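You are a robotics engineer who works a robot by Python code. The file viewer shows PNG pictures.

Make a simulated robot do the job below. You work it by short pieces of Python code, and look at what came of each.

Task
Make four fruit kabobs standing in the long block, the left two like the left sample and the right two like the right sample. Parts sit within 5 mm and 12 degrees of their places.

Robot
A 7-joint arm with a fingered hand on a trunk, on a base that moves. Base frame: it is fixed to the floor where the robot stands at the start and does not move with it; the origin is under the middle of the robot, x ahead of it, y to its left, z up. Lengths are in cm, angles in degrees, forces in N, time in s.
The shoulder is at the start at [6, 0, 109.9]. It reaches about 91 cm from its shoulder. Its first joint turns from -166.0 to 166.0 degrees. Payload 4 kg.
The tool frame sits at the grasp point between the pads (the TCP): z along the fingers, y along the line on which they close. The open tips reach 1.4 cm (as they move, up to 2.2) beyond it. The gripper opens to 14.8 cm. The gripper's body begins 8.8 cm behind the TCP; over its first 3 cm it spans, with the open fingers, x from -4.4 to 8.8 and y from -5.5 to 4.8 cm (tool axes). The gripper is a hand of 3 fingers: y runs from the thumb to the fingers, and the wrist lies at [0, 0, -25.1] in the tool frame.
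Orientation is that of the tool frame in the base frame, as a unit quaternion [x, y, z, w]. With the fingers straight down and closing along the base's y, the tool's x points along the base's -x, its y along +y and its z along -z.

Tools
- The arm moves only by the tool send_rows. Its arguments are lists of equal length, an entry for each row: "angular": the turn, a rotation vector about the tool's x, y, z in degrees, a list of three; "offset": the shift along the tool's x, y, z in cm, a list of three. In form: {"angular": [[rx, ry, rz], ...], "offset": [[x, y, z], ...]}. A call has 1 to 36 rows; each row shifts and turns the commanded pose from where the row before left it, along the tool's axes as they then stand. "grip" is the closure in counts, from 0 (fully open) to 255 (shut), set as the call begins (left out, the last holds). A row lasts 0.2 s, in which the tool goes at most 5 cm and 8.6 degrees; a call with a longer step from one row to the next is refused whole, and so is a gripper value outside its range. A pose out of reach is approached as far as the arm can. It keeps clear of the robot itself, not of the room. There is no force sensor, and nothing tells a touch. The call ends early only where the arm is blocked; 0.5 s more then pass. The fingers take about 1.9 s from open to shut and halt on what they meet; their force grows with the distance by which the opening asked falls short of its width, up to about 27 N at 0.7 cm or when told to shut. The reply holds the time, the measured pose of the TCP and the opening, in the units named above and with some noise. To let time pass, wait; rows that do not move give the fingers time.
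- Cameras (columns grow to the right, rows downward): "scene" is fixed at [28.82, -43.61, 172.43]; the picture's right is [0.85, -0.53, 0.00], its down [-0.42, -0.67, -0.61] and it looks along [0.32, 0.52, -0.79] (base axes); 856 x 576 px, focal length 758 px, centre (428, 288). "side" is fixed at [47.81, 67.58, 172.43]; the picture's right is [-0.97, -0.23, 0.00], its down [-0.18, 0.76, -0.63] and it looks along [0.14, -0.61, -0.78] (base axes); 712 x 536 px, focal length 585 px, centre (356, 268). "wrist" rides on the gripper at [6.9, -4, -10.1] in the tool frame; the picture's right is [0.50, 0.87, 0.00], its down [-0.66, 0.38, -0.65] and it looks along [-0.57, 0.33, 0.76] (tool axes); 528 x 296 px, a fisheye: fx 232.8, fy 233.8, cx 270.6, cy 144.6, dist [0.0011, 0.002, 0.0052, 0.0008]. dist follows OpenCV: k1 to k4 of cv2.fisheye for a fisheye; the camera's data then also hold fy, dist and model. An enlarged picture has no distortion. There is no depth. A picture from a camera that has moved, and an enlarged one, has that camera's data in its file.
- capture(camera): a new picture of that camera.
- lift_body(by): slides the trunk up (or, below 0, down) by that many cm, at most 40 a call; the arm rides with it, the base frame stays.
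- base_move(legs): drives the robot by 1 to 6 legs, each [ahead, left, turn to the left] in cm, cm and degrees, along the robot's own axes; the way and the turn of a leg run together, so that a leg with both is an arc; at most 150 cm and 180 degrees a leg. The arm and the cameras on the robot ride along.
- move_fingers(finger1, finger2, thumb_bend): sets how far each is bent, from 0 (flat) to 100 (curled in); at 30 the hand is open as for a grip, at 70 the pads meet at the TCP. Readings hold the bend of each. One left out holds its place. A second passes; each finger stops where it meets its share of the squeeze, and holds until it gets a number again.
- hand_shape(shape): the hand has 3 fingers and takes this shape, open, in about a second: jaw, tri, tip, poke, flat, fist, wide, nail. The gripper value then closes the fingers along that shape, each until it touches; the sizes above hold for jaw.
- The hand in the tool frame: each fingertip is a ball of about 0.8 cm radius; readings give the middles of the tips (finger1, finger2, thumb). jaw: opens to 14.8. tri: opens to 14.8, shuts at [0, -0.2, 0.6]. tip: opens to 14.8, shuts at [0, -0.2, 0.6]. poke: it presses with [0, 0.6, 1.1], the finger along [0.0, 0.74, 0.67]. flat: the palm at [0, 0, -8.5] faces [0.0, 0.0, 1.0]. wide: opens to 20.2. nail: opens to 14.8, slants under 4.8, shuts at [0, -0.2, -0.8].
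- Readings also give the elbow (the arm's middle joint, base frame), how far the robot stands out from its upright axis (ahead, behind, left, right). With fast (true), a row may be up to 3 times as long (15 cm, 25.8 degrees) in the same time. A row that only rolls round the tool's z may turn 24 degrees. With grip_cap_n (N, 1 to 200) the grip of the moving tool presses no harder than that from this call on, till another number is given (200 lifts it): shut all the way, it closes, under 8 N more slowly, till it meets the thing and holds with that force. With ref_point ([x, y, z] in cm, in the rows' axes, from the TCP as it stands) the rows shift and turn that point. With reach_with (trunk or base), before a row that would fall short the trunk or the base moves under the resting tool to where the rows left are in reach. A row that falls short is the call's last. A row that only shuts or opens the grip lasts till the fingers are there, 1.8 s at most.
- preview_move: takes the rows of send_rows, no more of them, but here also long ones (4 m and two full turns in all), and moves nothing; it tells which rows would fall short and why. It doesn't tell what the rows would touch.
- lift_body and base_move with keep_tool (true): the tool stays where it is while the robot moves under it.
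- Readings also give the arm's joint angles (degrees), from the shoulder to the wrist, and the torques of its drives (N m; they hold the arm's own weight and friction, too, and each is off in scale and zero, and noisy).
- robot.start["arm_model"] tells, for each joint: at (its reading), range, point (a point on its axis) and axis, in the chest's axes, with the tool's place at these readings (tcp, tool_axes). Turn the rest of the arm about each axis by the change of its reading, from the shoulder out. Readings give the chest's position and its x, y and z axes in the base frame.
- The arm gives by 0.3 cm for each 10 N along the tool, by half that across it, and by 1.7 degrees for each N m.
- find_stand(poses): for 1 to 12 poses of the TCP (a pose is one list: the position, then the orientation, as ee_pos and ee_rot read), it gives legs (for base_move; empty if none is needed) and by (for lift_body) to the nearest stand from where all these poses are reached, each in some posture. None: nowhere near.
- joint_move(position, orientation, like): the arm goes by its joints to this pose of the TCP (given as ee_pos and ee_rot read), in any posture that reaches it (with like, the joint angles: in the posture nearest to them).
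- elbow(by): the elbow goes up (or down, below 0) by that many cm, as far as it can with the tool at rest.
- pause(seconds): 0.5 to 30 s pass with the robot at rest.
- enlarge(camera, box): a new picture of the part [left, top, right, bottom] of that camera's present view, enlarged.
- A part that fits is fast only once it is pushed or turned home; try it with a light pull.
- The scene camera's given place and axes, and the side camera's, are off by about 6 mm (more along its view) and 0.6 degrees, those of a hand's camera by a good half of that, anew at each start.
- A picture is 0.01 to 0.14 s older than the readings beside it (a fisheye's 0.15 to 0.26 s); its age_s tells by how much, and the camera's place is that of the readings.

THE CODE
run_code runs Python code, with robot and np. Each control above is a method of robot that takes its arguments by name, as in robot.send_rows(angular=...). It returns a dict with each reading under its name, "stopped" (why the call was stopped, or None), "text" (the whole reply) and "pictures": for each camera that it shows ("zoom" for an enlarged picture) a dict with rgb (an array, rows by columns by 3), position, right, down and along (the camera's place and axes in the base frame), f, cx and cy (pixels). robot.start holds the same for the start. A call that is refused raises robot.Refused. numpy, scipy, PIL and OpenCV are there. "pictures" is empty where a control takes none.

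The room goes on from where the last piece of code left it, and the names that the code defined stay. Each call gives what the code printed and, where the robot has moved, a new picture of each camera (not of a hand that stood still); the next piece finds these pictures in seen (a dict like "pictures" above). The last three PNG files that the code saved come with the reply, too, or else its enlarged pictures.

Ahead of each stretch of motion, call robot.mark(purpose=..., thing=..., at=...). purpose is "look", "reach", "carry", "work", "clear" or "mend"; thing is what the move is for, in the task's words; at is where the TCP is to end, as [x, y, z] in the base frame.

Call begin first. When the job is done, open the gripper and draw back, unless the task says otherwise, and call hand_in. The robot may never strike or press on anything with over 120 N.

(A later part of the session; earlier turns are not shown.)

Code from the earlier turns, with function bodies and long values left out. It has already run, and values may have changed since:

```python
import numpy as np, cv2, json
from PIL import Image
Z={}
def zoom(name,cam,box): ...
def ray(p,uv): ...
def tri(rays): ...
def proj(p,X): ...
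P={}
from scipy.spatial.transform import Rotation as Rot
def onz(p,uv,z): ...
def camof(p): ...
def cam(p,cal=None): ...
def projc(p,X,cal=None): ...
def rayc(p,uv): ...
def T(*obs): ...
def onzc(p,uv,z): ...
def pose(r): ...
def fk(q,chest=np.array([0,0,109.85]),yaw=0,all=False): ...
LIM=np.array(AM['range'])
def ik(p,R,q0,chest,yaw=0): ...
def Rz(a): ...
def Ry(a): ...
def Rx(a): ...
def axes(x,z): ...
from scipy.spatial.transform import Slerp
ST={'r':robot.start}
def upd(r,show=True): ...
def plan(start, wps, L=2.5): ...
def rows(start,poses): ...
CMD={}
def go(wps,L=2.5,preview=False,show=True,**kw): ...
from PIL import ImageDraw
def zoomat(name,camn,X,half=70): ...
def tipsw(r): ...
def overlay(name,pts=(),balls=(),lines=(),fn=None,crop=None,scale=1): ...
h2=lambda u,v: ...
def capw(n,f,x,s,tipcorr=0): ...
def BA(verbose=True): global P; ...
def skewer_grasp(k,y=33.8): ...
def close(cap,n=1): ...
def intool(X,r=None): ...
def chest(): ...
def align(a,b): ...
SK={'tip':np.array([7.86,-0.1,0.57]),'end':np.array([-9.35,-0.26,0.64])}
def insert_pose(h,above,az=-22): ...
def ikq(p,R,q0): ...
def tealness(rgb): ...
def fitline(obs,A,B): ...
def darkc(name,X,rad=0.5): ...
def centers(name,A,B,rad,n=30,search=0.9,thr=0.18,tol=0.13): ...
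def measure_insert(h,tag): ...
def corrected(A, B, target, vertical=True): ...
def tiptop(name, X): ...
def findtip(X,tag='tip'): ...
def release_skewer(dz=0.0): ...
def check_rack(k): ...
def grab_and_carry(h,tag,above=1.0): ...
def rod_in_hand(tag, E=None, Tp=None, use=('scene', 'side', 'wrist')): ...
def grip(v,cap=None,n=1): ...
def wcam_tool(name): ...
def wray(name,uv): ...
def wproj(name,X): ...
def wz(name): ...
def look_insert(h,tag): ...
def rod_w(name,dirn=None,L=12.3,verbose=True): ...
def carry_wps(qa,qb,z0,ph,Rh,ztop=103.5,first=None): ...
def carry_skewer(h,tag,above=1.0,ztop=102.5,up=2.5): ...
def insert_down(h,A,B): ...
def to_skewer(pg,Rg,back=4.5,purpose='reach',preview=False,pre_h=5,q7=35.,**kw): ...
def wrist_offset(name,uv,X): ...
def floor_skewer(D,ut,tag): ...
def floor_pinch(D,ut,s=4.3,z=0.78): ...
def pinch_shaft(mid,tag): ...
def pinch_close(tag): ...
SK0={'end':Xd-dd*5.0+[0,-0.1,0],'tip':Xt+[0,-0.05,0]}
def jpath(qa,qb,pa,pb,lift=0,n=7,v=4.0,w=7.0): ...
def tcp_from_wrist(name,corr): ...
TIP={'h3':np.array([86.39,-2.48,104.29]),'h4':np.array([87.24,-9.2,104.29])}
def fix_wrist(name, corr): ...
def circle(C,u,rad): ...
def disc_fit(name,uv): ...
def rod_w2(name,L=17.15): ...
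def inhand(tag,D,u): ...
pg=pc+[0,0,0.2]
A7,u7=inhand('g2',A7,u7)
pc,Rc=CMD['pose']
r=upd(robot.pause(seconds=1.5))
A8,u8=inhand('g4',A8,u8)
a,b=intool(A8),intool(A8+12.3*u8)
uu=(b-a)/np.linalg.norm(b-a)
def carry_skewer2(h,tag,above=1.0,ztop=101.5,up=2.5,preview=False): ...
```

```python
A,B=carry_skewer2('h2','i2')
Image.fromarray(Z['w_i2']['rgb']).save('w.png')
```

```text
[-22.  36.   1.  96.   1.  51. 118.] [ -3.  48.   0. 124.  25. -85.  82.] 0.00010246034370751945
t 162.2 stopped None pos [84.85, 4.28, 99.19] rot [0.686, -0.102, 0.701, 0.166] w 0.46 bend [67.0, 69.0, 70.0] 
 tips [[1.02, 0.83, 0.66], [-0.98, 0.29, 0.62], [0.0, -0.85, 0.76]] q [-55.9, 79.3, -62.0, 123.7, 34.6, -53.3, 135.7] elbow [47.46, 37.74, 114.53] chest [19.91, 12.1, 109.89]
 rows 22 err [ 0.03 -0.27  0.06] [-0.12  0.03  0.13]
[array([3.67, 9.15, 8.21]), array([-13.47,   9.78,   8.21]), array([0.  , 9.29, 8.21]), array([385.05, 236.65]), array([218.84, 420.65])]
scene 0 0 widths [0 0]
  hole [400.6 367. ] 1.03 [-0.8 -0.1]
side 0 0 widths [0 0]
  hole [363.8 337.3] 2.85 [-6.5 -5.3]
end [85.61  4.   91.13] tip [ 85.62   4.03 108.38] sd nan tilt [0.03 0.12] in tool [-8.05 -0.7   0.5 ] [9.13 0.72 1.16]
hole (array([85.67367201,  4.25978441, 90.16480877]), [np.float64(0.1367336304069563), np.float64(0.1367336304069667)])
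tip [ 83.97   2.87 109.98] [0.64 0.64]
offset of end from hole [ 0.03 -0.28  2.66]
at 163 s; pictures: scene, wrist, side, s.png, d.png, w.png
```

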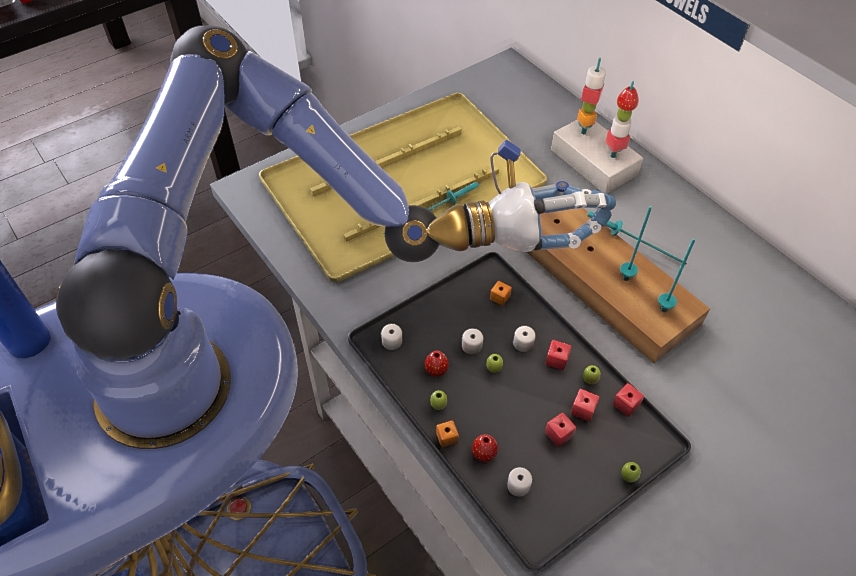

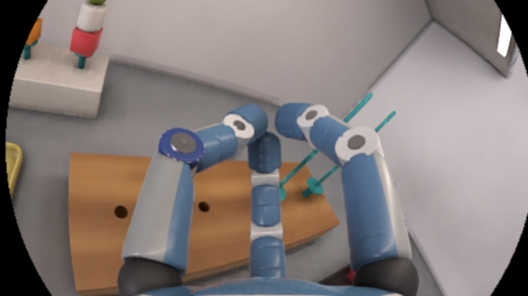

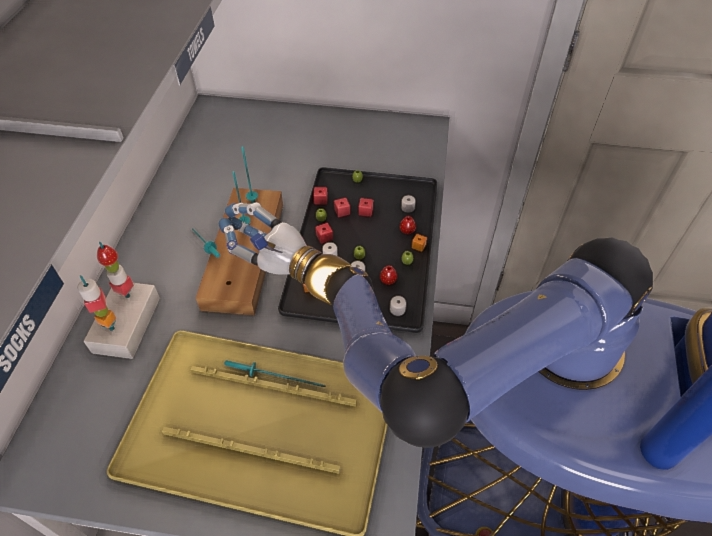

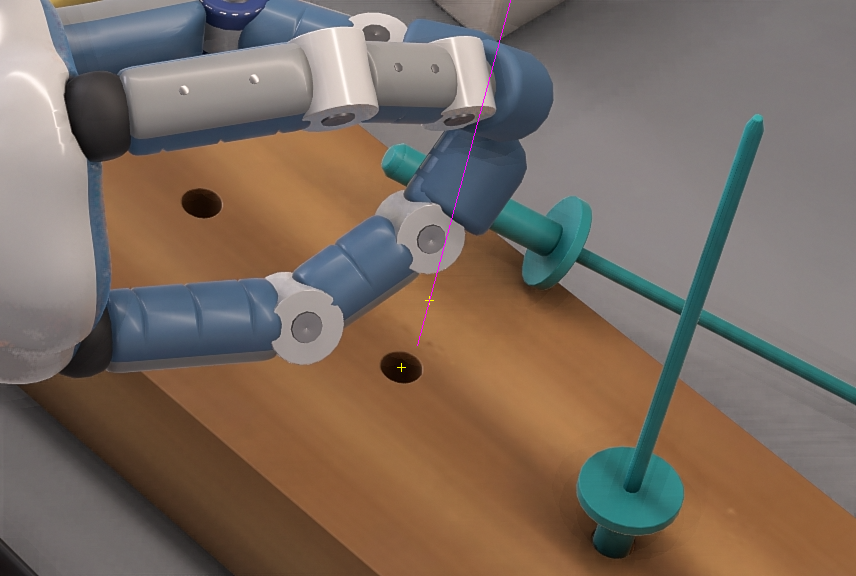

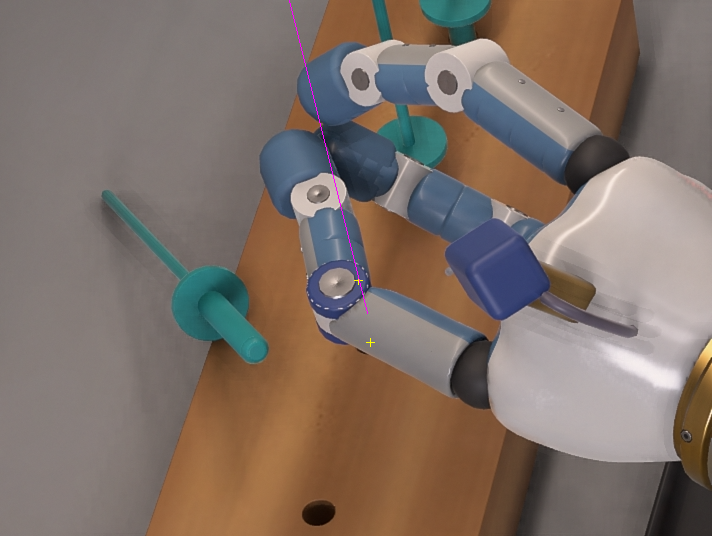

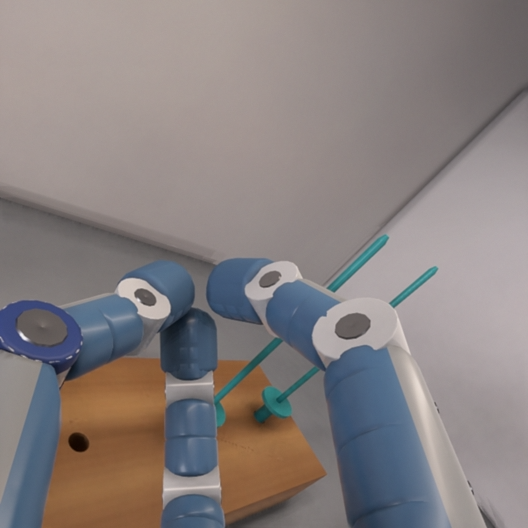

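```python
X=np.array([92.5,1.0,89.5])
zoomat('s_m','scene',X,80);zoomat('d_m','side',X,60)
Image.fromarray(Z['s_m']['rgb']).save('s.png');Image.fromarray(Z['d_m']['rgb']).save('d.png')
for h in('h3','h4'): print(h,findtip(TIP[h]),TIP[h])
```

```text
h3 (array([ 86.42151815,  -2.46003131, 104.30054138]), [np.float64(0.009509514318317843), np.float64(0.009509514318315619)]) [ 86.39  -2.48 104.29]
h4 (array([ 84.30075692,  -4.48009374, 107.94781232]), [np.float64(0.7676738969036923), np.float64(0.7676738969036684)]) [ 87.24  -9.2  104.29]
at 163 s; pictures: s.png, d.png
```

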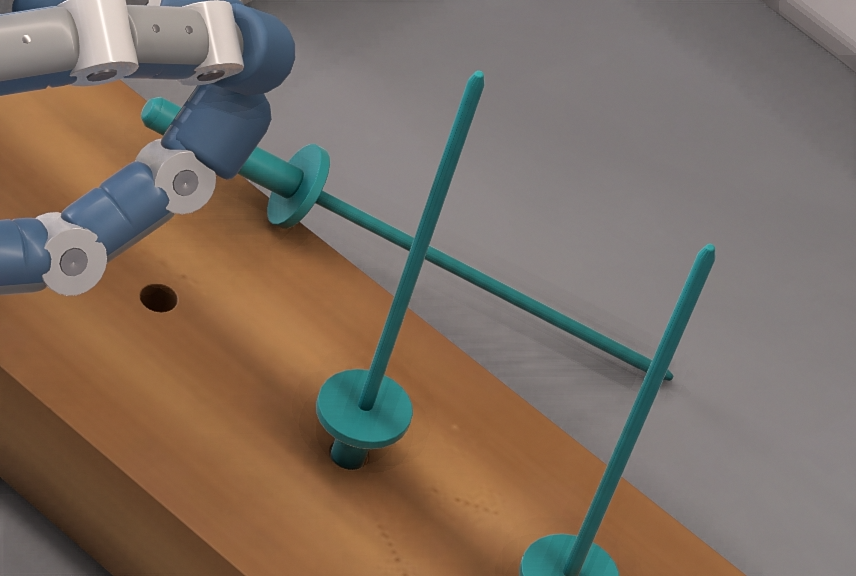

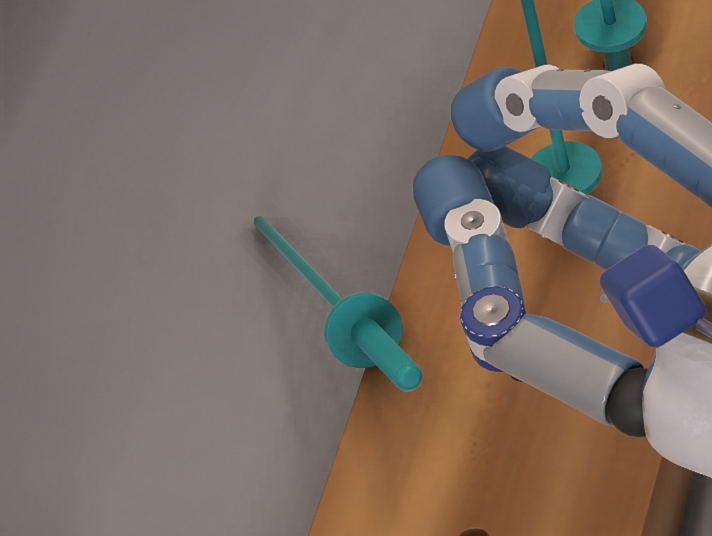

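```python
E=T(('s_m',(153,113)),('d_m',(407,377)));D=T(('s_m',(299,185)),('d_m',(364,330)));Tp=T(('s_m',(672,377)),('d_m',(256,218)))
print(E,D,Tp)
E,D,Tp=E[0],D[0],Tp[0];u=(Tp-E)/np.linalg.norm(Tp-E);print(u,np.linalg.norm(Tp-E),np.linalg.norm(D-E))
obs=[]
for n in('s_m','d_m'):
    o=centers(n,D+u*1.5,D+u*11.5,0.195,n=40,thr=0.12,tol=0.07,search=1.0)+centers(n,D-u*4.4,D-u*0.8,0.405,n=20,thr=0.12,tol=0.07,search=1.0);obs+=o;print(len(o))
A,B,sd=fitline(obs,D,D+u*12.3);print(A,B,sd)
uk=(B-A)/np.linalg.norm(B-A);Dk=A
dT=np.array([3.15,-0.38,0.70])
sh=np.array(ST['r']['chest position'])+[6,0,0]
def hand_pts(p,R,b=1.0):
    pts=[]
    for ang in(30,150,270):
        c,s=np.cos(np.radians(ang)),np.sin(np.radians(ang))
        ch=np.array([[2.0*b*c,2.0*b*s,0.6],[3.5*c,3.5*s,-0.9],[5.3*c,5.3*s,-4],[3.9*c,3.9*s,-9]])
        for a,bb in zip(ch[:-1],ch[1:]):
            for t in np.linspace(0,1,5): pts.append((a+(bb-a)*t,1.0))
    for z in(-10,-11.5,-13): pts.append((np.array([0,0,z]),4.6))
    for z in np.arange(-15,-26,-2): pts.append((np.array([0,0,z]),3.8))
    pts.append((np.array([7.6,-4.2,-11.0]),2.0));pts.append((np.array([5,-2.8,-13.0]),1.2))
    return np.array([p+R@x for x,_ in pts]),np.array([r for _,r in pts])
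def seg_d(X,a,b):
    t=np.clip((X-a)@(b-a)/((b-a)@(b-a)),0,1);return np.linalg.norm(X-a-t[:,None]*(b-a),axis=1)
def clear(p,R):
    X,rr=hand_pts(p,R);out={}
    for h in TIP: out[h]=round((seg_d(X,P[h],np.array(TIP[h]))-rr-0.2).min(),1)
    out['smp']=round(min((seg_d(X,P[s+'b'],P[s+'t'])-rr-1.6).min() for s in('sL','sR')),1)
    out['z']=round((X[:,2]-rr).min(),1);return out
for sg in(1,-1):
  for roll in(-50,-40,-30,-20,-10,0,10,20,30,40,50):
    R0=axes(sg*uk,np.array([0,0,-1.])+uk*uk[2]);R=Rot.from_rotvec(uk*np.radians(roll)).as_matrix()@R0
    p=Dk-R@(dT*[sg,1,1]);w=p-25.1*R[:,2]
    print(sg,roll,p.round(1),'wrist',w.round(1),'dist',np.linalg.norm(w-sh).round(1),clear(p,R))
```

```text
(array([87.51126027,  7.69377474, 93.12024161]), [np.float64(0.04133944060909014), np.float64(0.04133944060909138)]) (array([90.51555787,  4.76166546, 91.25738123]), [np.float64(0.01888313235196731), np.float64(0.018883132351945234)]) (array([98.62802663, -3.0583473 , 86.147491  ]), [np.float64(0.00920959609582789), np.float64(0.009209596095833224)])
[ 0.65527807 -0.6337841  -0.41100896] 16.964960178972614 4.592746202964143
45
40
[90.52121459  4.77261485 91.24951566] [98.56389344 -3.01901086 86.16057446] 0.002214654665881149
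1 -50 [88.9  6.8 93.2] wrist [107.1  15.9 107.9] dist 81.3 {'h3': np.float64(6.6), 'h4': np.float64(12.5), 'smp': np.float64(-1.1), 'z': np.float64(90.3)}
1 -40 [88.8  6.7 93.3] wrist [105.7  12.7 110.8] dist 79.8 {'h3': np.float64(6.3), 'h4': np.float64(12.1), 'smp': np.float64(1.4), 'z': np.float64(90.7)}
1 -30 [88.7  6.6 93.3] wrist [103.9   9.3 113.1] dist 78.1 {'h3': np.float64(5.9), 'h4': np.float64(11.4), 'smp': np.float64(4.3), 'z': np.float64(90.9)}
1 -20 [88.6  6.5 93.3] wrist [101.6   5.8 114.7] dist 76.1 {'h3': np.float64(5.5), 'h4': np.float64(10.5), 'smp': np.float64(6.6), 'z': np.float64(91.1)}
1 -10 [88.5  6.4 93.2] wrist [ 98.9   2.4 115.7] dist 73.9 {'h3': np.float64(4.8), 'h4': np.float64(9.7), 'smp': np.float64(8.3), 'z': np.float64(91.1)}
1 0 [88.4  6.3 93.2] wrist [ 95.9  -0.9 116. ] dist 71.4 {'h3': np.float64(2.9), 'h4': np.float64(8.0), 'smp': np.float64(9.0), 'z': np.float64(90.9)}
1 10 [88.3  6.2 93.1] wrist [ 92.6  -4.  115.6] dist 68.9 {'h3': np.float64(0.6), 'h4': np.float64(5.9), 'smp': np.float64(9.9), 'z': np.float64(90.7)}
1 20 [88.2  6.2 93. ] wrist [ 89.2  -6.8 114.5] dist 66.2 {'h3': np.float64(-1.7), 'h4': np.float64(3.6), 'smp': np.float64(11.0), 'z': np.float64(90.5)}
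1 30 [88.1  6.2 92.9] wrist [ 85.8  -9.1 112.7] dist 63.6 {'h3': np.float64(-3.9), 'h4': np.float64(1.3), 'smp': np.float64(12.0), 'z': np.float64(90.3)}
1 40 [88.   6.2 92.8] wrist [ 82.5 -11.  110.3] dist 61.1 {'h3': np.float64(-3.6), 'h4': np.float64(0.5), 'smp': np.float64(12.6), 'z': np.float64(90.1)}
1 50 [88.   6.2 92.7] wrist [ 79.4 -12.3 107.4] dist 58.8 {'h3': np.float64(-2.5), 'h4': np.float64(1.8), 'smp': np.float64(13.0), 'z': np.float64(89.7)}
-1 -50 [89.1  7.3 92.7] wrist [107.2  16.4 107.4] dist 81.5 {'h3': np.float64(6.9), 'h4': np.float64(13.3), 'smp': np.float64(-1.5), 'z': np.float64(89.7)}
-1 -40 [89.1  7.2 92.8] wrist [106.   13.3 110.3] dist 80.1 {'h3': np.float64(6.4), 'h4': np.float64(12.6), 'smp': np.float64(0.8), 'z': np.float64(90.1)}
-1 -30 [89.1  7.1 92.9] wrist [104.2   9.9 112.7] dist 78.4 {'h3': np.float64(5.4), 'h4': np.float64(11.7), 'smp': np.float64(3.6), 'z': np.float64(90.3)}
-1 -20 [89.  7. 93.] wrist [102.    6.4 114.5] dist 76.5 {'h3': np.float64(4.4), 'h4': np.float64(10.9), 'smp': np.float64(5.9), 'z': np.float64(90.5)}
-1 -10 [89.   6.9 93.1] wrist [ 99.4   3.  115.6] dist 74.2 {'h3': np.float64(3.7), 'h4': np.float64(10.3), 'smp': np.float64(8.2), 'z': np.float64(90.7)}
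-1 0 [88.9  6.8 93.2] wrist [ 96.4  -0.4 116. ] dist 71.8 {'h3': np.float64(3.1), 'h4': np.float64(8.7), 'smp': np.float64(10.2), 'z': np.float64(90.9)}
-1 10 [88.9  6.7 93.2] wrist [ 93.2  -3.5 115.7] dist 69.3 {'h3': np.float64(1.3), 'h4': np.float64(6.5), 'smp': np.float64(12.0), 'z': np.float64(91.1)}
-1 20 [88.8  6.6 93.3] wrist [ 89.8  -6.3 114.7] dist 66.7 {'h3': np.float64(-1.0), 'h4': np.float64(4.2), 'smp': np.float64(12.6), 'z': np.float64(91.1)}
-1 30 [88.7  6.5 93.3] wrist [ 86.4  -8.7 113.1] dist 64.1 {'h3': np.float64(-3.2), 'h4': np.float64(1.8), 'smp': np.float64(12.8), 'z': np.float64(90.9)}
-1 40 [88.6  6.4 93.3] wrist [ 83.1 -10.7 110.8] dist 61.5 {'h3': np.float64(-4.1), 'h4': np.float64(0.5), 'smp': np.float64(13.0), 'z': np.float64(90.7)}
-1 50 [88.5  6.3 93.2] wrist [ 79.9 -12.1 107.9] dist 59.2 {'h3': np.float64(-2.9), 'h4': np.float64(1.5), 'smp': np.float64(13.2), 'z': np.float64(90.3)}
at 163 s; pictures: none, as the robot has not moved
```

```python
print(LIM.T)
def tripod(Xf,d,alpha,roll=0):
    # rod through Xf (where fingers 1 and 2 touch it); d: the rod's direction away from the hand
    a=np.radians(alpha);n=np.array([0,0,1.])-d*d[2];n/=np.linalg.norm(n);n=Rot.from_rotvec(d*np.radians(roll)).apply(n)
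    z=np.cos(a)*d-np.sin(a)*n;y=-np.sin(a)*d-np.cos(a)*n;R=np.stack([np.cross(y,z),y,z],1)
    ca=np.cos(a);c=(0.75+0.25*ca*ca-ca*ca)/(3*ca);Rr=1.1/(ca+c)
    y0=c*Rr/ca;X0=np.array([0,y0,0.6]);dt=np.array([0,-np.sin(a),ca])
    Xt=X0+dt*((np.array([0,0.5*Rr,0.6])-X0)@dt)
    return Xf-R@Xt,R,Xt,Rr
pg,Rg,Xt,Rr=tripod(Dk-uk*2.9,uk,42);print(pg.round(2),Rg.round(2),Xt.round(2),Rr,clear(pg,Rg))
pc,Rc=CMD['pose']
pre=pg-Rg[:,2]*4.0
sl=Slerp([0,1],Rot.from_matrix([Rc,Rg]));print(np.degrees(Rot.from_matrix(Rc.T@Rg).magnitude()))
wps=[(pc+(pre-pc)*0.5+[-1.5,1,2],sl(0.5).as_matrix(),3,7.5),(pre,Rg,3,7.5),(pg-Rg[:,2]*2.0,Rg,1.5)]
poses=go(wps,preview=True)
for p,R in poses: print(p.round(1),(p-25.1*R[:,2]).round(1),{k:float(v) for k,v in clear(p,R).items()})
print(ikq(pg,Rg,np.array([-20,50,0,90,0,20,180.])))
```

```text
[[-164.  -84. -147.    2. -164. -115. -172.]
 [ 164.  118.  147.  147.  164.  115.  172.]]
[88.78  6.46 93.  ] [[-0.7  -0.66  0.29]
 [-0.72  0.64 -0.28]
 [ 0.   -0.4  -0.92]] [0.   0.41 0.42] 1.2307460941064459 {'h3': np.float64(2.9), 'h4': np.float64(9.2), 'smp': np.float64(10.4), 'z': np.float64(91.0)}
123.44236942860692
20 rows: every row is in reach
fingertips at the last pose, as now bent (base frame): [[87.2, 6.5, 94.0], [88.9, 7.6, 94.3], [89.0, 6.1, 94.6]]
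[84.8  4.6 99.2] [61.7 14.4 98.4] {'h3': 4.8, 'h4': 11.6, 'smp': 15.7, 'z': 93.6}
[84.8  4.8 99.2] [62.2 15.6 99.1] {'h3': 5.1, 'h4': 11.9, 'smp': 15.5, 'z': 93.6}
[84.8  5.1 99.3] [ 63.   17.4 100.4] {'h3': 5.2, 'h4': 12.0, 'smp': 15.1, 'z': 93.7}
[84.8  5.4 99.4] [ 63.9  19.1 101.8] {'h3': 5.4, 'h4': 12.2, 'smp': 14.8, 'z': 93.8}
[84.8  5.7 99.5] [ 64.9  20.6 103.4] {'h3': 5.6, 'h4': 12.3, 'smp': 14.4, 'z': 94.0}
[84.8  6.  99.6] [ 66.1  21.8 105.2] {'h3': 5.8, 'h4': 12.6, 'smp': 14.1, 'z': 94.4}
[84.8  6.3 99.7] [ 67.2  22.7 107. ] {'h3': 6.1, 'h4': 12.8, 'smp': 13.7, 'z': 94.8}
[84.7  6.6 99.8] [ 68.4  23.4 108.9] {'h3': 6.4, 'h4': 13.1, 'smp': 13.4, 'z': 95.3}
[84.8  6.9 99.8] [ 69.7  23.7 110.7] {'h3': 6.7, 'h4': 13.4, 'smp': 13.2, 'z': 95.8}
[85.   7.1 99.6] [ 71.1  23.7 112.3] {'h3': 6.8, 'h4': 13.6, 'smp': 12.9, 'z': 96.1}
[85.3  7.2 99.2] [ 72.6  23.3 113.7] {'h3': 6.9, 'h4': 13.7, 'smp': 12.7, 'z': 96.0}
[85.7  7.2 98.8] [ 74.1  22.5 115. ] {'h3': 7.0, 'h4': 13.8, 'smp': 12.6, 'z': 95.9}
[86.   7.3 98.4] [ 75.5  21.6 116.2] {'h3': 7.1, 'h4': 13.9, 'smp': 12.6, 'z': 95.7}
[86.4  7.4 98. ] [ 76.8  20.3 117.3] {'h3': 7.3, 'h4': 14.1, 'smp': 12.7, 'z': 95.5}
[86.8  7.4 97.6] [ 78.   18.9 118.2] {'h3': 7.5, 'h4': 14.0, 'smp': 12.4, 'z': 95.3}
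[87.1  7.5 97.2] [ 79.1  17.2 118.9] {'h3': 7.2, 'h4': 12.8, 'smp': 12.0, 'z': 95.0}
[87.5  7.5 96.7] [ 80.   15.6 119.2] {'h3': 6.1, 'h4': 11.8, 'smp': 11.4, 'z': 94.6}
[87.9  7.3 95.9] [ 80.6  14.5 118.8] {'h3': 5.0, 'h4': 10.8, 'smp': 11.0, 'z': 93.9}
[88.1  7.1 95.1] [ 80.9  14.1 118.1] {'h3': 4.3, 'h4': 10.3, 'smp': 10.7, 'z': 93.2}
[88.2  7.  94.8] [ 81.   14.  117.8] {'h3': 4.1, 'h4': 10.1, 'smp': 10.7, 'z': 92.9}
(array([-41.94759578,  83.23865702, -91.6501024 ,  87.71564352,
        89.48069575,  67.62707789, 172.        ]), np.float64(3.74439852355206))
at 163 s; pictures: scene, wrist, side
```

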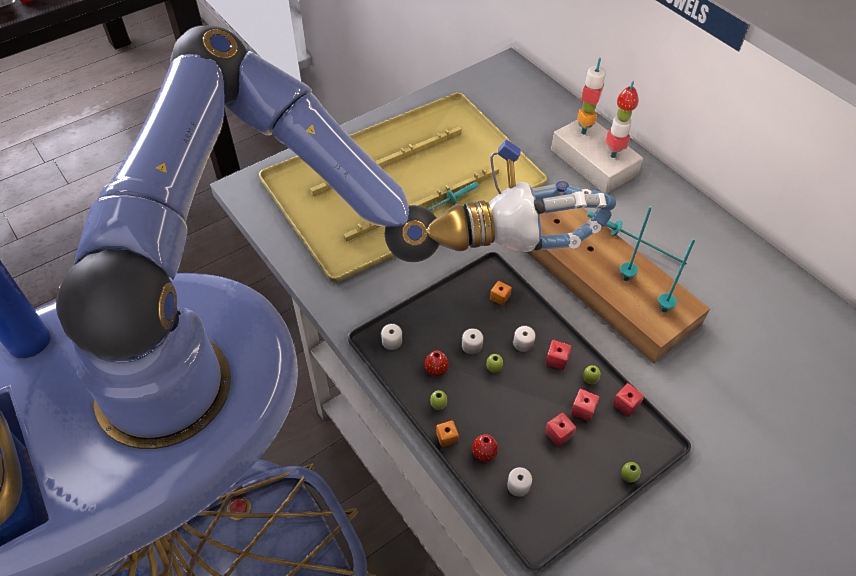

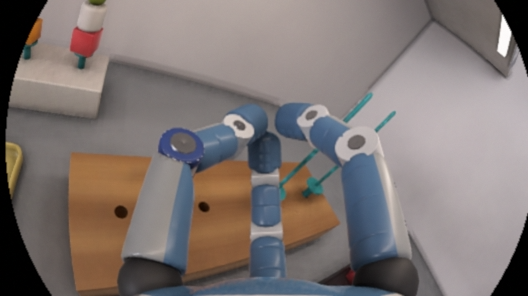

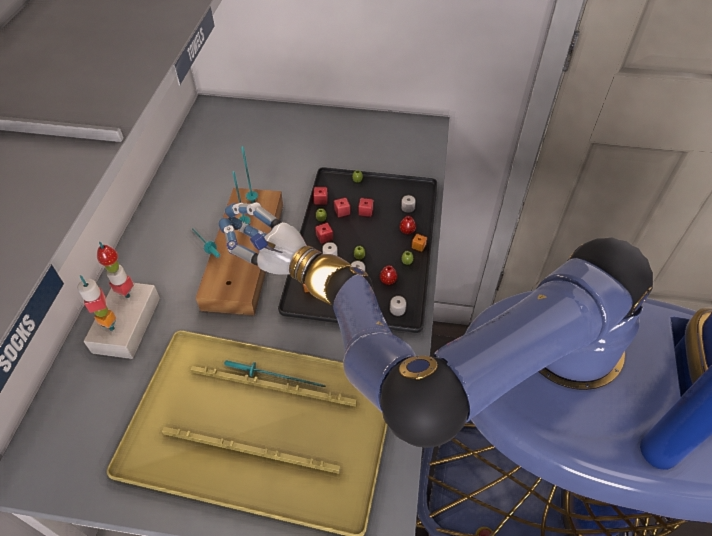

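```python
def iks(p,R,n=8):
    out=[]
    for q7 in(-120,0,120):
        for q6 in(50,-50):
            for q1 in(-30,20):
                q,e=ikq(p,R,np.array([q1,45,0,90,0,q6,q7],float))
                if e<0.05 and not any(np.abs(q-o).max()<15 for o in out): out.append(q)
    return [o.round(0).tolist() for o in out if abs(o[2])<40]
for k in(0,120,-120):
    Rk=Rg@Rz(k);print('grasp',k,{a:float(v) for a,v in clear(pg,Rk).items()},iks(pg,Rk))
    for nm,Dl,dl in(('near',np.array([61.15,31.2,87.5]),np.array([0,-1.,0.02])),('far',np.array([68.15,33.8,87.5]),np.array([0,1.,0.06]))):
        dl=dl/np.linalg.norm(dl);pl,Rl,_,_=tripod(Dl-dl*2.9,dl,42);print('   lay',nm,pl.round(1),iks(pl,Rl@Rz(k)))
for nm,Dl,dl in(('near',np.array([61.15,31.2,87.5]),np.array([0,-1.,0.02])),('far',np.array([68.15,33.8,87.5]),np.array([0,1.,0.06]))):
    dl=dl/np.linalg.norm(dl);pl,Rl,_,_=tripod(Dl-dl*1.7,-dl,42)
    for k in(0,120,-120): print('pencil',nm,k,pl.round(1),iks(pl,Rl@Rz(k)))
zoomat('s_r','scene',np.array([62,26,87.]),50);zoomat('d_r','side',np.array([64,30,87.]),60)
```

```text
grasp 0 {'h3': 2.9, 'h4': 9.2, 'smp': 10.4, 'z': 91.0} [[-2.0, 46.0, -0.0, 78.0, -25.0, 42.0, -118.0], [-23.0, 51.0, -36.0, 78.0, -164.0, -41.0, 36.0], [-0.0, 46.0, 2.0, 78.0, 153.0, -43.0, 63.0]]
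   lay near [61.2 34.1 88. ] [[-50.0, 55.0, -1.0, 83.0, -29.0, 84.0, -26.0], [-49.0, 55.0, 1.0, 83.0, 150.0, -84.0, 154.0]]
   lay far [68.2 30.8 87.9] [[1.0, 44.0, -0.0, 113.0, -109.0, -56.0, -151.0], [1.0, 44.0, 0.0, 113.0, 71.0, 56.0, 29.0]]
grasp 120 {'h3': 6.9, 'h4': 12.7, 'smp': 10.4, 'z': 91.0} [[-2.0, 46.0, -1.0, 78.0, -24.0, 42.0, 1.0], [5.0, 46.0, 10.0, 78.0, 145.0, -45.0, -172.0], [-23.0, 51.0, -36.0, 78.0, -164.0, -41.0, 156.0]]
   lay near [61.2 34.1 88. ] [[-49.0, 55.0, 1.0, 83.0, 150.0, -84.0, -86.0], [-50.0, 55.0, -1.0, 83.0, -29.0, 84.0, 94.0]]
   lay far [68.2 30.8 87.9] [[0.0, 44.0, -1.0, 113.0, -108.0, -56.0, -31.0], [1.0, 44.0, 0.0, 113.0, 71.0, 56.0, 149.0]]
grasp -120 {'h3': 6.9, 'h4': 12.7, 'smp': 5.6, 'z': 91.0} [[-23.0, 51.0, -36.0, 78.0, -164.0, -41.0, -84.0], [-2.0, 46.0, -1.0, 78.0, -24.0, 42.0, 121.0], [-0.0, 46.0, 2.0, 78.0, 153.0, -43.0, -57.0]]
   lay near [61.2 34.1 88. ] [[-49.0, 55.0, -0.0, 83.0, -30.0, 84.0, -146.0], [-49.0, 55.0, 1.0, 83.0, 150.0, -84.0, 34.0]]
   lay far [68.2 30.8 87.9] [[1.0, 44.0, 0.0, 113.0, 71.0, 56.0, -91.0], [0.0, 44.0, -1.0, 113.0, -108.0, -56.0, 89.0]]
pencil near 0 [61.2 32.9 88.1] [[-4.0, 36.0, -0.0, 128.0, -101.0, -48.0, -157.0], [-4.0, 36.0, -0.0, 128.0, 79.0, 48.0, 23.0]]
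pencil near 120 [61.2 32.9 88.1] [[-5.0, 36.0, -1.0, 128.0, -101.0, -48.0, -38.0], [-4.0, 36.0, -0.0, 128.0, 79.0, 48.0, 143.0]]
pencil near -120 [61.2 32.9 88.1] [[-4.0, 36.0, -0.0, 128.0, 79.0, 48.0, -97.0], [-5.0, 36.0, -1.0, 128.0, -101.0, -48.0, 82.0]]
pencil far 0 [68.2 32.1 88. ] [[-42.0, 57.0, -1.0, 75.0, -32.0, 82.0, -34.0], [-41.0, 57.0, 1.0, 75.0, 147.0, -82.0, 147.0]]
pencil far 120 [68.2 32.1 88. ] [[-41.0, 57.0, 1.0, 75.0, 147.0, -82.0, -93.0], [-42.0, 57.0, -1.0, 75.0, -32.0, 82.0, 86.0]]
pencil far -120 [68.2 32.1 88. ] [[-42.0, 57.0, -0.0, 75.0, -32.0, 82.0, -154.0], [-41.0, 57.0, 1.0, 75.0, 147.0, -82.0, 27.0]]
at 163 s; pictures: 465_zoom.png, 466_zoom.png
```

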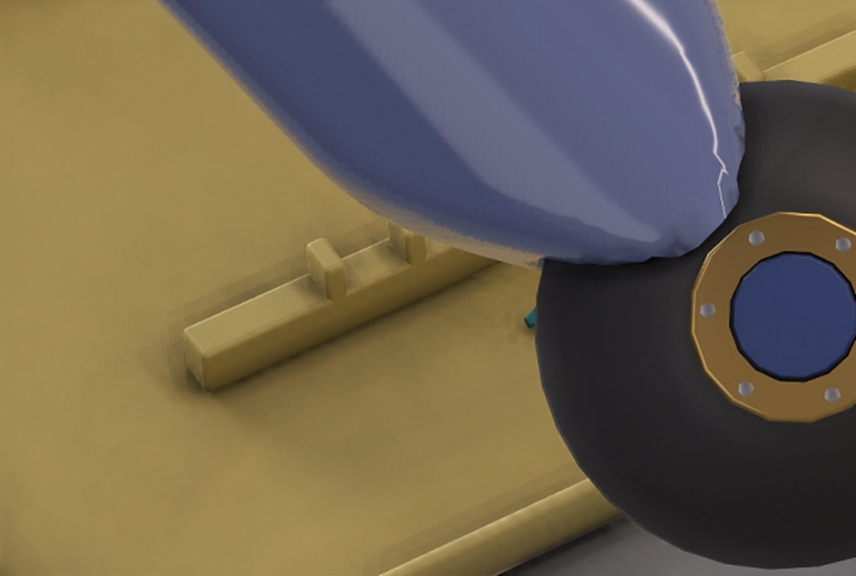

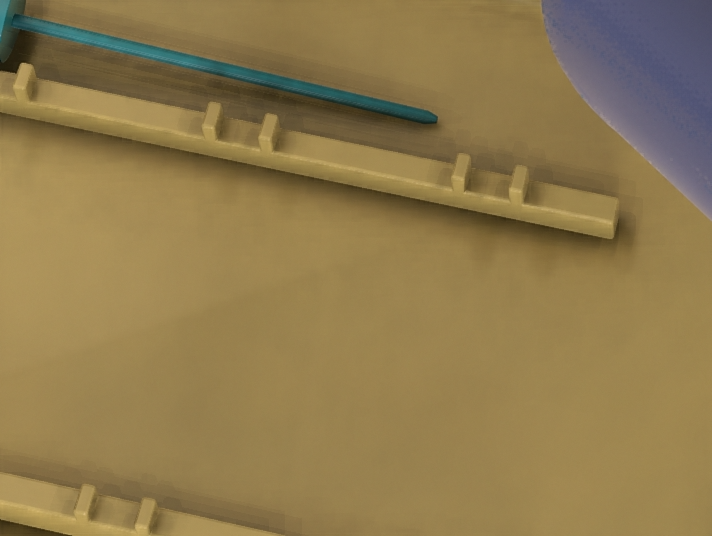

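```python
robot.mark(purpose='mend',thing='skewer',at=pg.tolist())
r=go(wps,grip=208)
def rod_overlay(names,D,u,extra=()):
    for n,f in names:
        overlay(n,pts=[D,D-4.7*u,D+12.3*u]+list(extra),fn=f)
zoomat('s_m','scene',Dk,60);zoomat('d_m','side',Dk,50);wz('w_m')
p,R=pose(r)
rod_overlay((('s_m','s.png'),('d_m','d.png')),Dk,uk)
im=Image.fromarray(Z['w_m']['rgb']);d=ImageDraw.Draw(im)
for X in(Dk,Dk-4.7*uk,Dk-2.9*uk,Dk+6*uk):
    pc,Rc=CMD['pose'];a=wproj('w_m',Rc.T@(X-pc));d.line([a[0]-4,a[1],a[0]+4,a[1]],fill='yellow');d.line([a[0],a[1]-4,a[0],a[1]+4],fill='yellow')
im.save('w.png')
```

```text
t 168.3 stopped None pos [88.25, 6.99, 94.92] rot [-0.381, 0.901, -0.19, 0.079] w 2.84 bend [63.0, 63.0, 62.0] 
 tips [[1.9, 1.09, 0.55], [-1.88, 1.07, 0.6], [0.05, -2.15, 0.59]] q [15.8, 46.7, 29.1, 78.6, 129.3, -52.2, 76.5] elbow [51.92, 6.49, 130.66] chest [19.91, 12.18, 109.96]
 rows 20 err [ 0.05 -0.03  0.09] [-0.24 -0.04 -0.09]
at 168 s; pictures: scene, wrist, side, s.png, d.png, w.png
```

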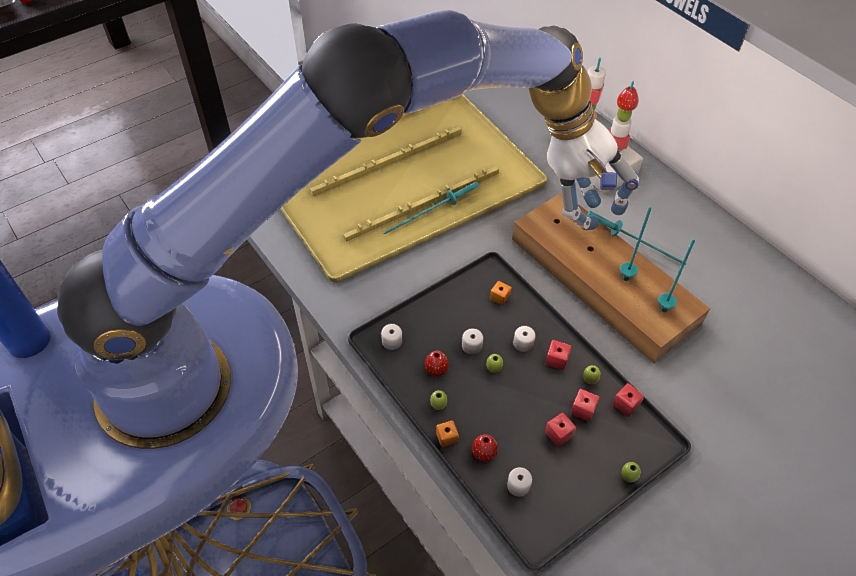

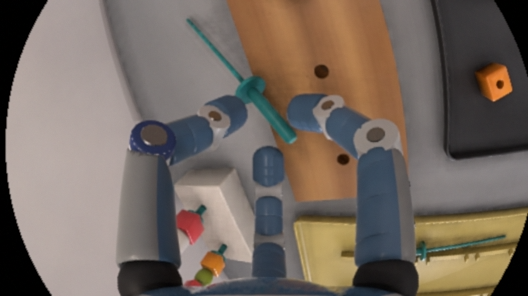

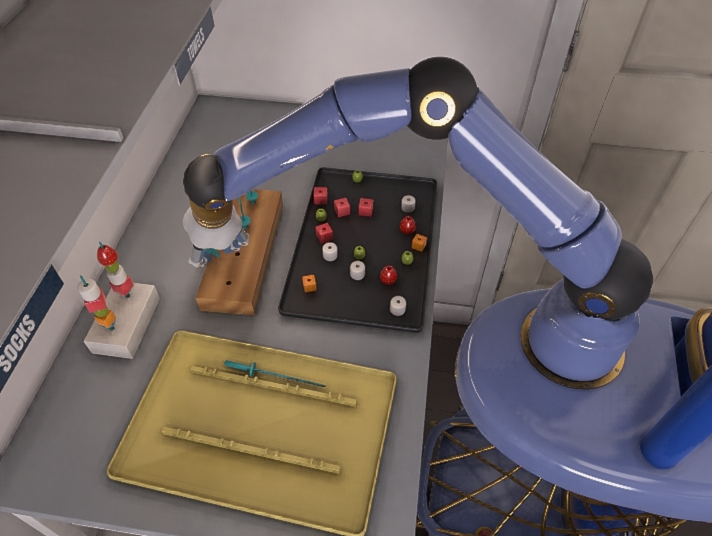

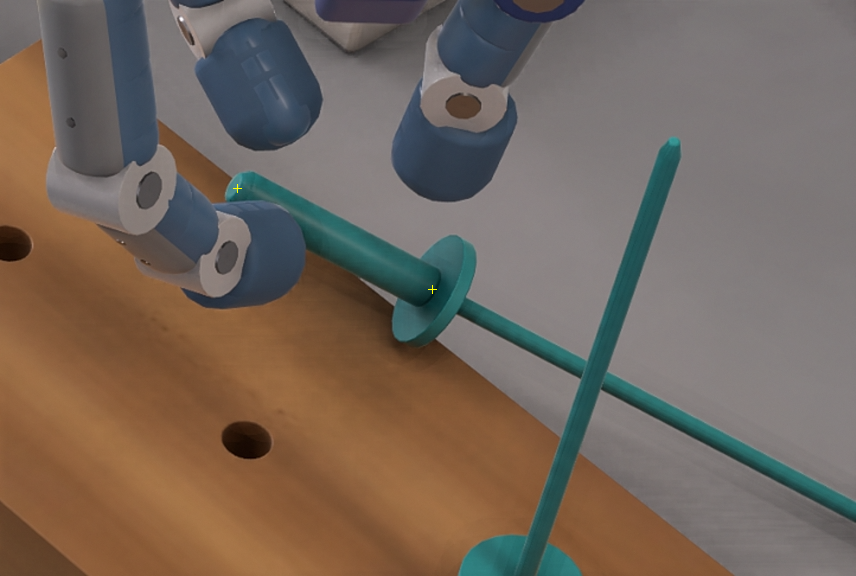

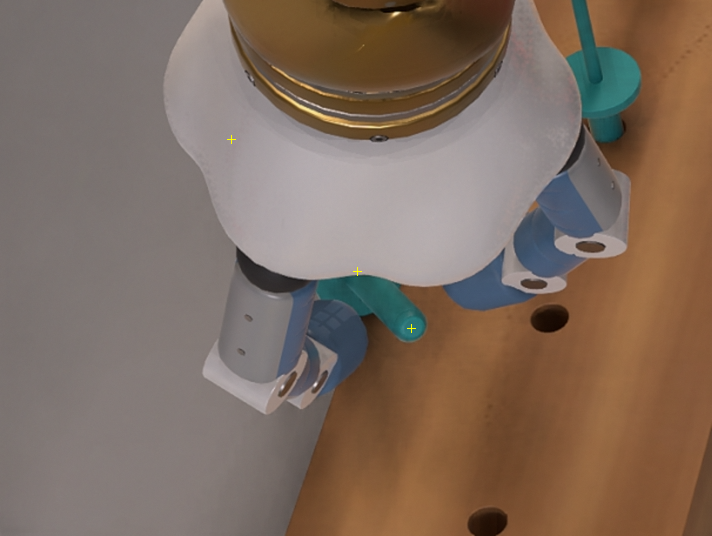

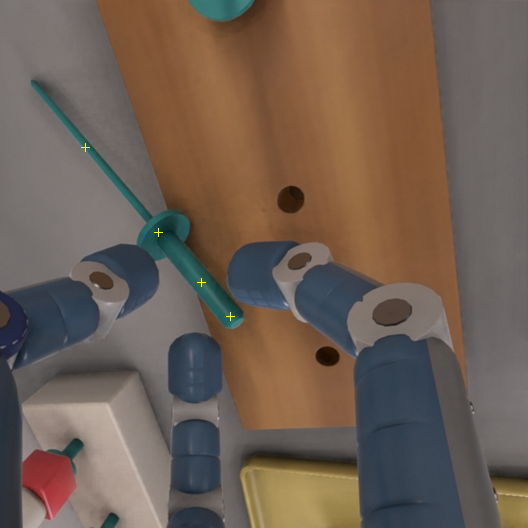

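```python
pg2=pg+Rg@np.array([0,0.12,0.0])
r=go([(pg2,Rg,0.9)],L=1.3)
def wmark(name,Xs,fn='w.png'):
    im=Image.fromarray(Z[name]['rgb']);d=ImageDraw.Draw(im);pc,Rc=CMD['pose']
    for X in Xs:
        a=wproj(name,Rc.T@(X-pc));d.line([a[0]-4,a[1],a[0]+4,a[1]],fill='yellow');d.line([a[0],a[1]-4,a[0],a[1]+4],fill='yellow')
    im.save(fn)
wmark(wz('w_m'),(Dk,Dk-4.7*uk,Dk+6*uk),'w0.png')
r=grip(255,5);r=upd(robot.pause(seconds=0.6))
zoomat('s_m','scene',Dk,60);rod_overlay((('s_m','s.png'),),Dk,uk)
wmark(wz('w_m'),(Dk,Dk-4.7*uk,Dk+6*uk))
```

```text
t 169.3 stopped None pos [88.74, 6.5, 93.11] rot [-0.381, 0.901, -0.191, 0.079] w 2.84 bend [63.0, 63.0, 62.0] 
 tips [[1.9, 1.09, 0.55], [-1.88, 1.07, 0.6], [0.05, -2.15, 0.59]] q [15.6, 48.9, 28.2, 77.8, 128.2, -50.8, 76.9] elbow [52.74, 6.35, 129.69] chest [19.92, 12.17, 109.96]
 rows 4 err [ 0.04 -0.04  0.16] [-0.34 -0.09 -0.1 ]
t 170.9 stopped None pos [88.73, 6.51, 93.13] rot [-0.381, 0.901, -0.191, 0.079] w 0.77 bend [68.0, 68.0, 68.0] 
 tips [[1.0, 0.47, 0.43], [-0.97, 0.47, 0.53], [-0.02, -0.93, 0.45]] q [15.6, 48.9, 28.2, 77.8, 128.2, -50.8, 77.0] elbow [52.99, 6.52, 129.91] chest [19.92, 12.18, 109.96]
t 171.5 stopped None pos [88.72, 6.52, 93.14] rot [-0.381, 0.901, -0.191, 0.079] w 0.74 bend [68.0, 68.0, 68.0] 
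 tips [[1.0, 0.47, 0.43], [-0.96, 0.59, 0.6], [-0.02, -0.93, 0.45]] q [15.6, 48.8, 28.2, 77.9, 128.2, -50.8, 77.0] elbow [52.99, 6.52, 129.91] chest [19.91, 12.18, 109.96]
at 172 s; pictures: scene, wrist, side, w0.png, s.png, w.png
```

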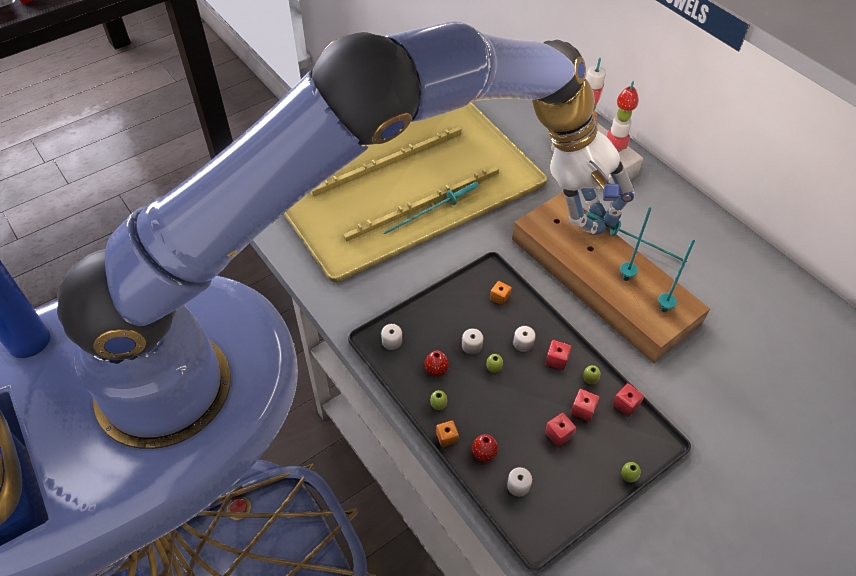

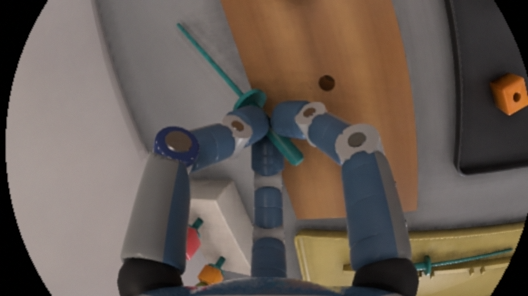

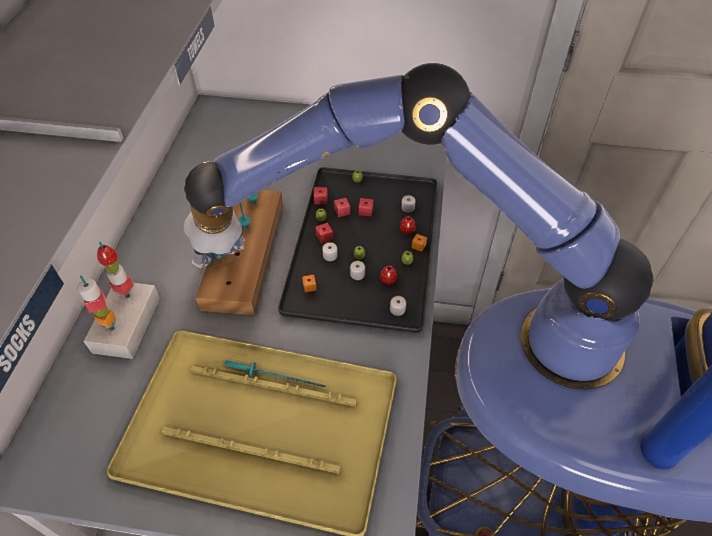

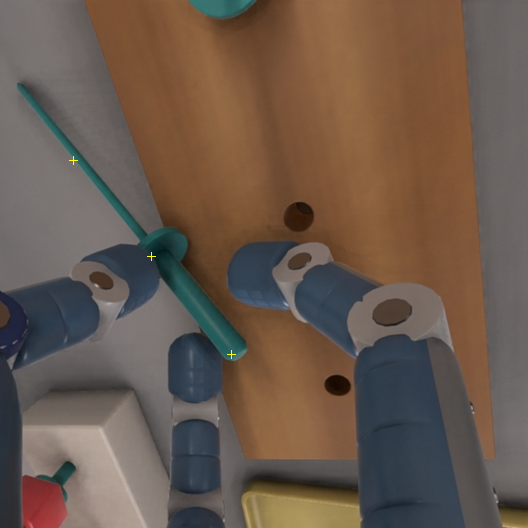

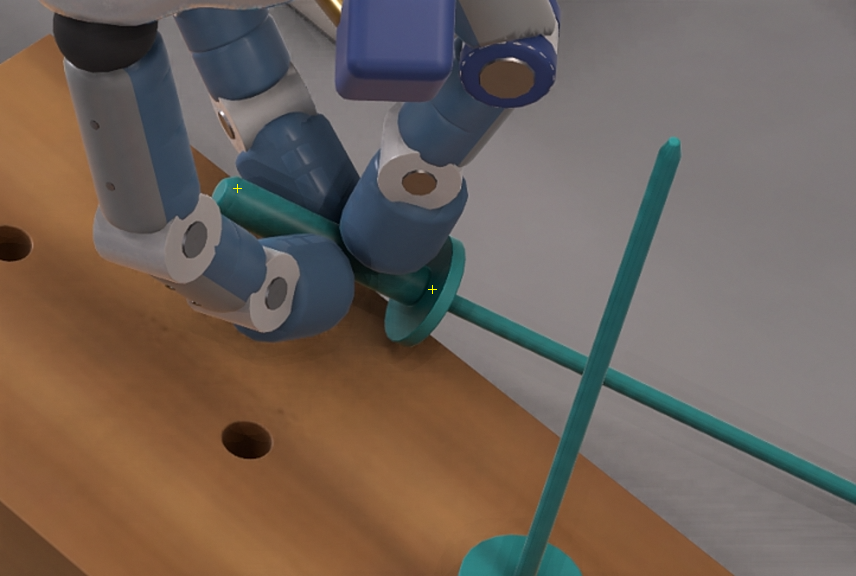

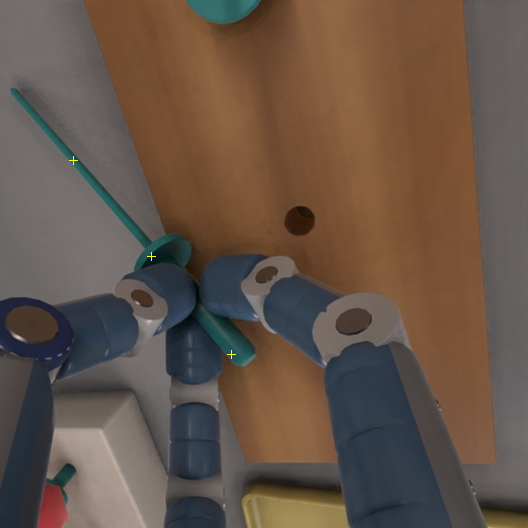

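```python
pc,Rc=CMD['pose'];p2=pc+[-0.7,0.5,2.5]
robot.mark(purpose='mend',thing='skewer',at=p2.tolist())
r=go([(p2,Rc,1.0)],L=1.5)
Dn=Dk+(p2-pc)
A9,u9=floor_skewer(Dn,uk,'t1');print(intool(A9).round(2),(pose(r)[1].T@u9).round(3))
wmark(wz('w_m1'),(Dn,Dn-4.7*uk,Dn+6*uk))
overlay('s_t1',pts=[A9,A9+12.3*u9],fn='s.png');overlay('d_t1',pts=[A9,A9+12.3*u9],fn='d.png')
```

```text
t 172.8 stopped None pos [88.0, 6.8, 95.41] rot [-0.381, 0.901, -0.191, 0.079] w 0.71 bend [68.0, 68.0, 69.0] 
 tips [[1.01, 0.56, 0.52], [-0.98, 0.63, 0.52], [-0.03, -0.81, 0.45]] q [16.2, 45.9, 29.4, 79.0, 129.6, -52.6, 76.1] elbow [51.64, 6.32, 130.99] chest [19.92, 12.17, 109.96]
 rows 4 err [ 0.   -0.24 -0.04] [-0.34 -0.09 -0.1 ]
38 1 disc [89.5   5.15 93.44] tip [96.92 -2.9  87.75] 0.002
[ 0.13 -1.24  2.7 ] [ 0.047 -0.624  0.78 ]
at 173 s; pictures: scene, wrist, side, w.png, s.png, d.png
```

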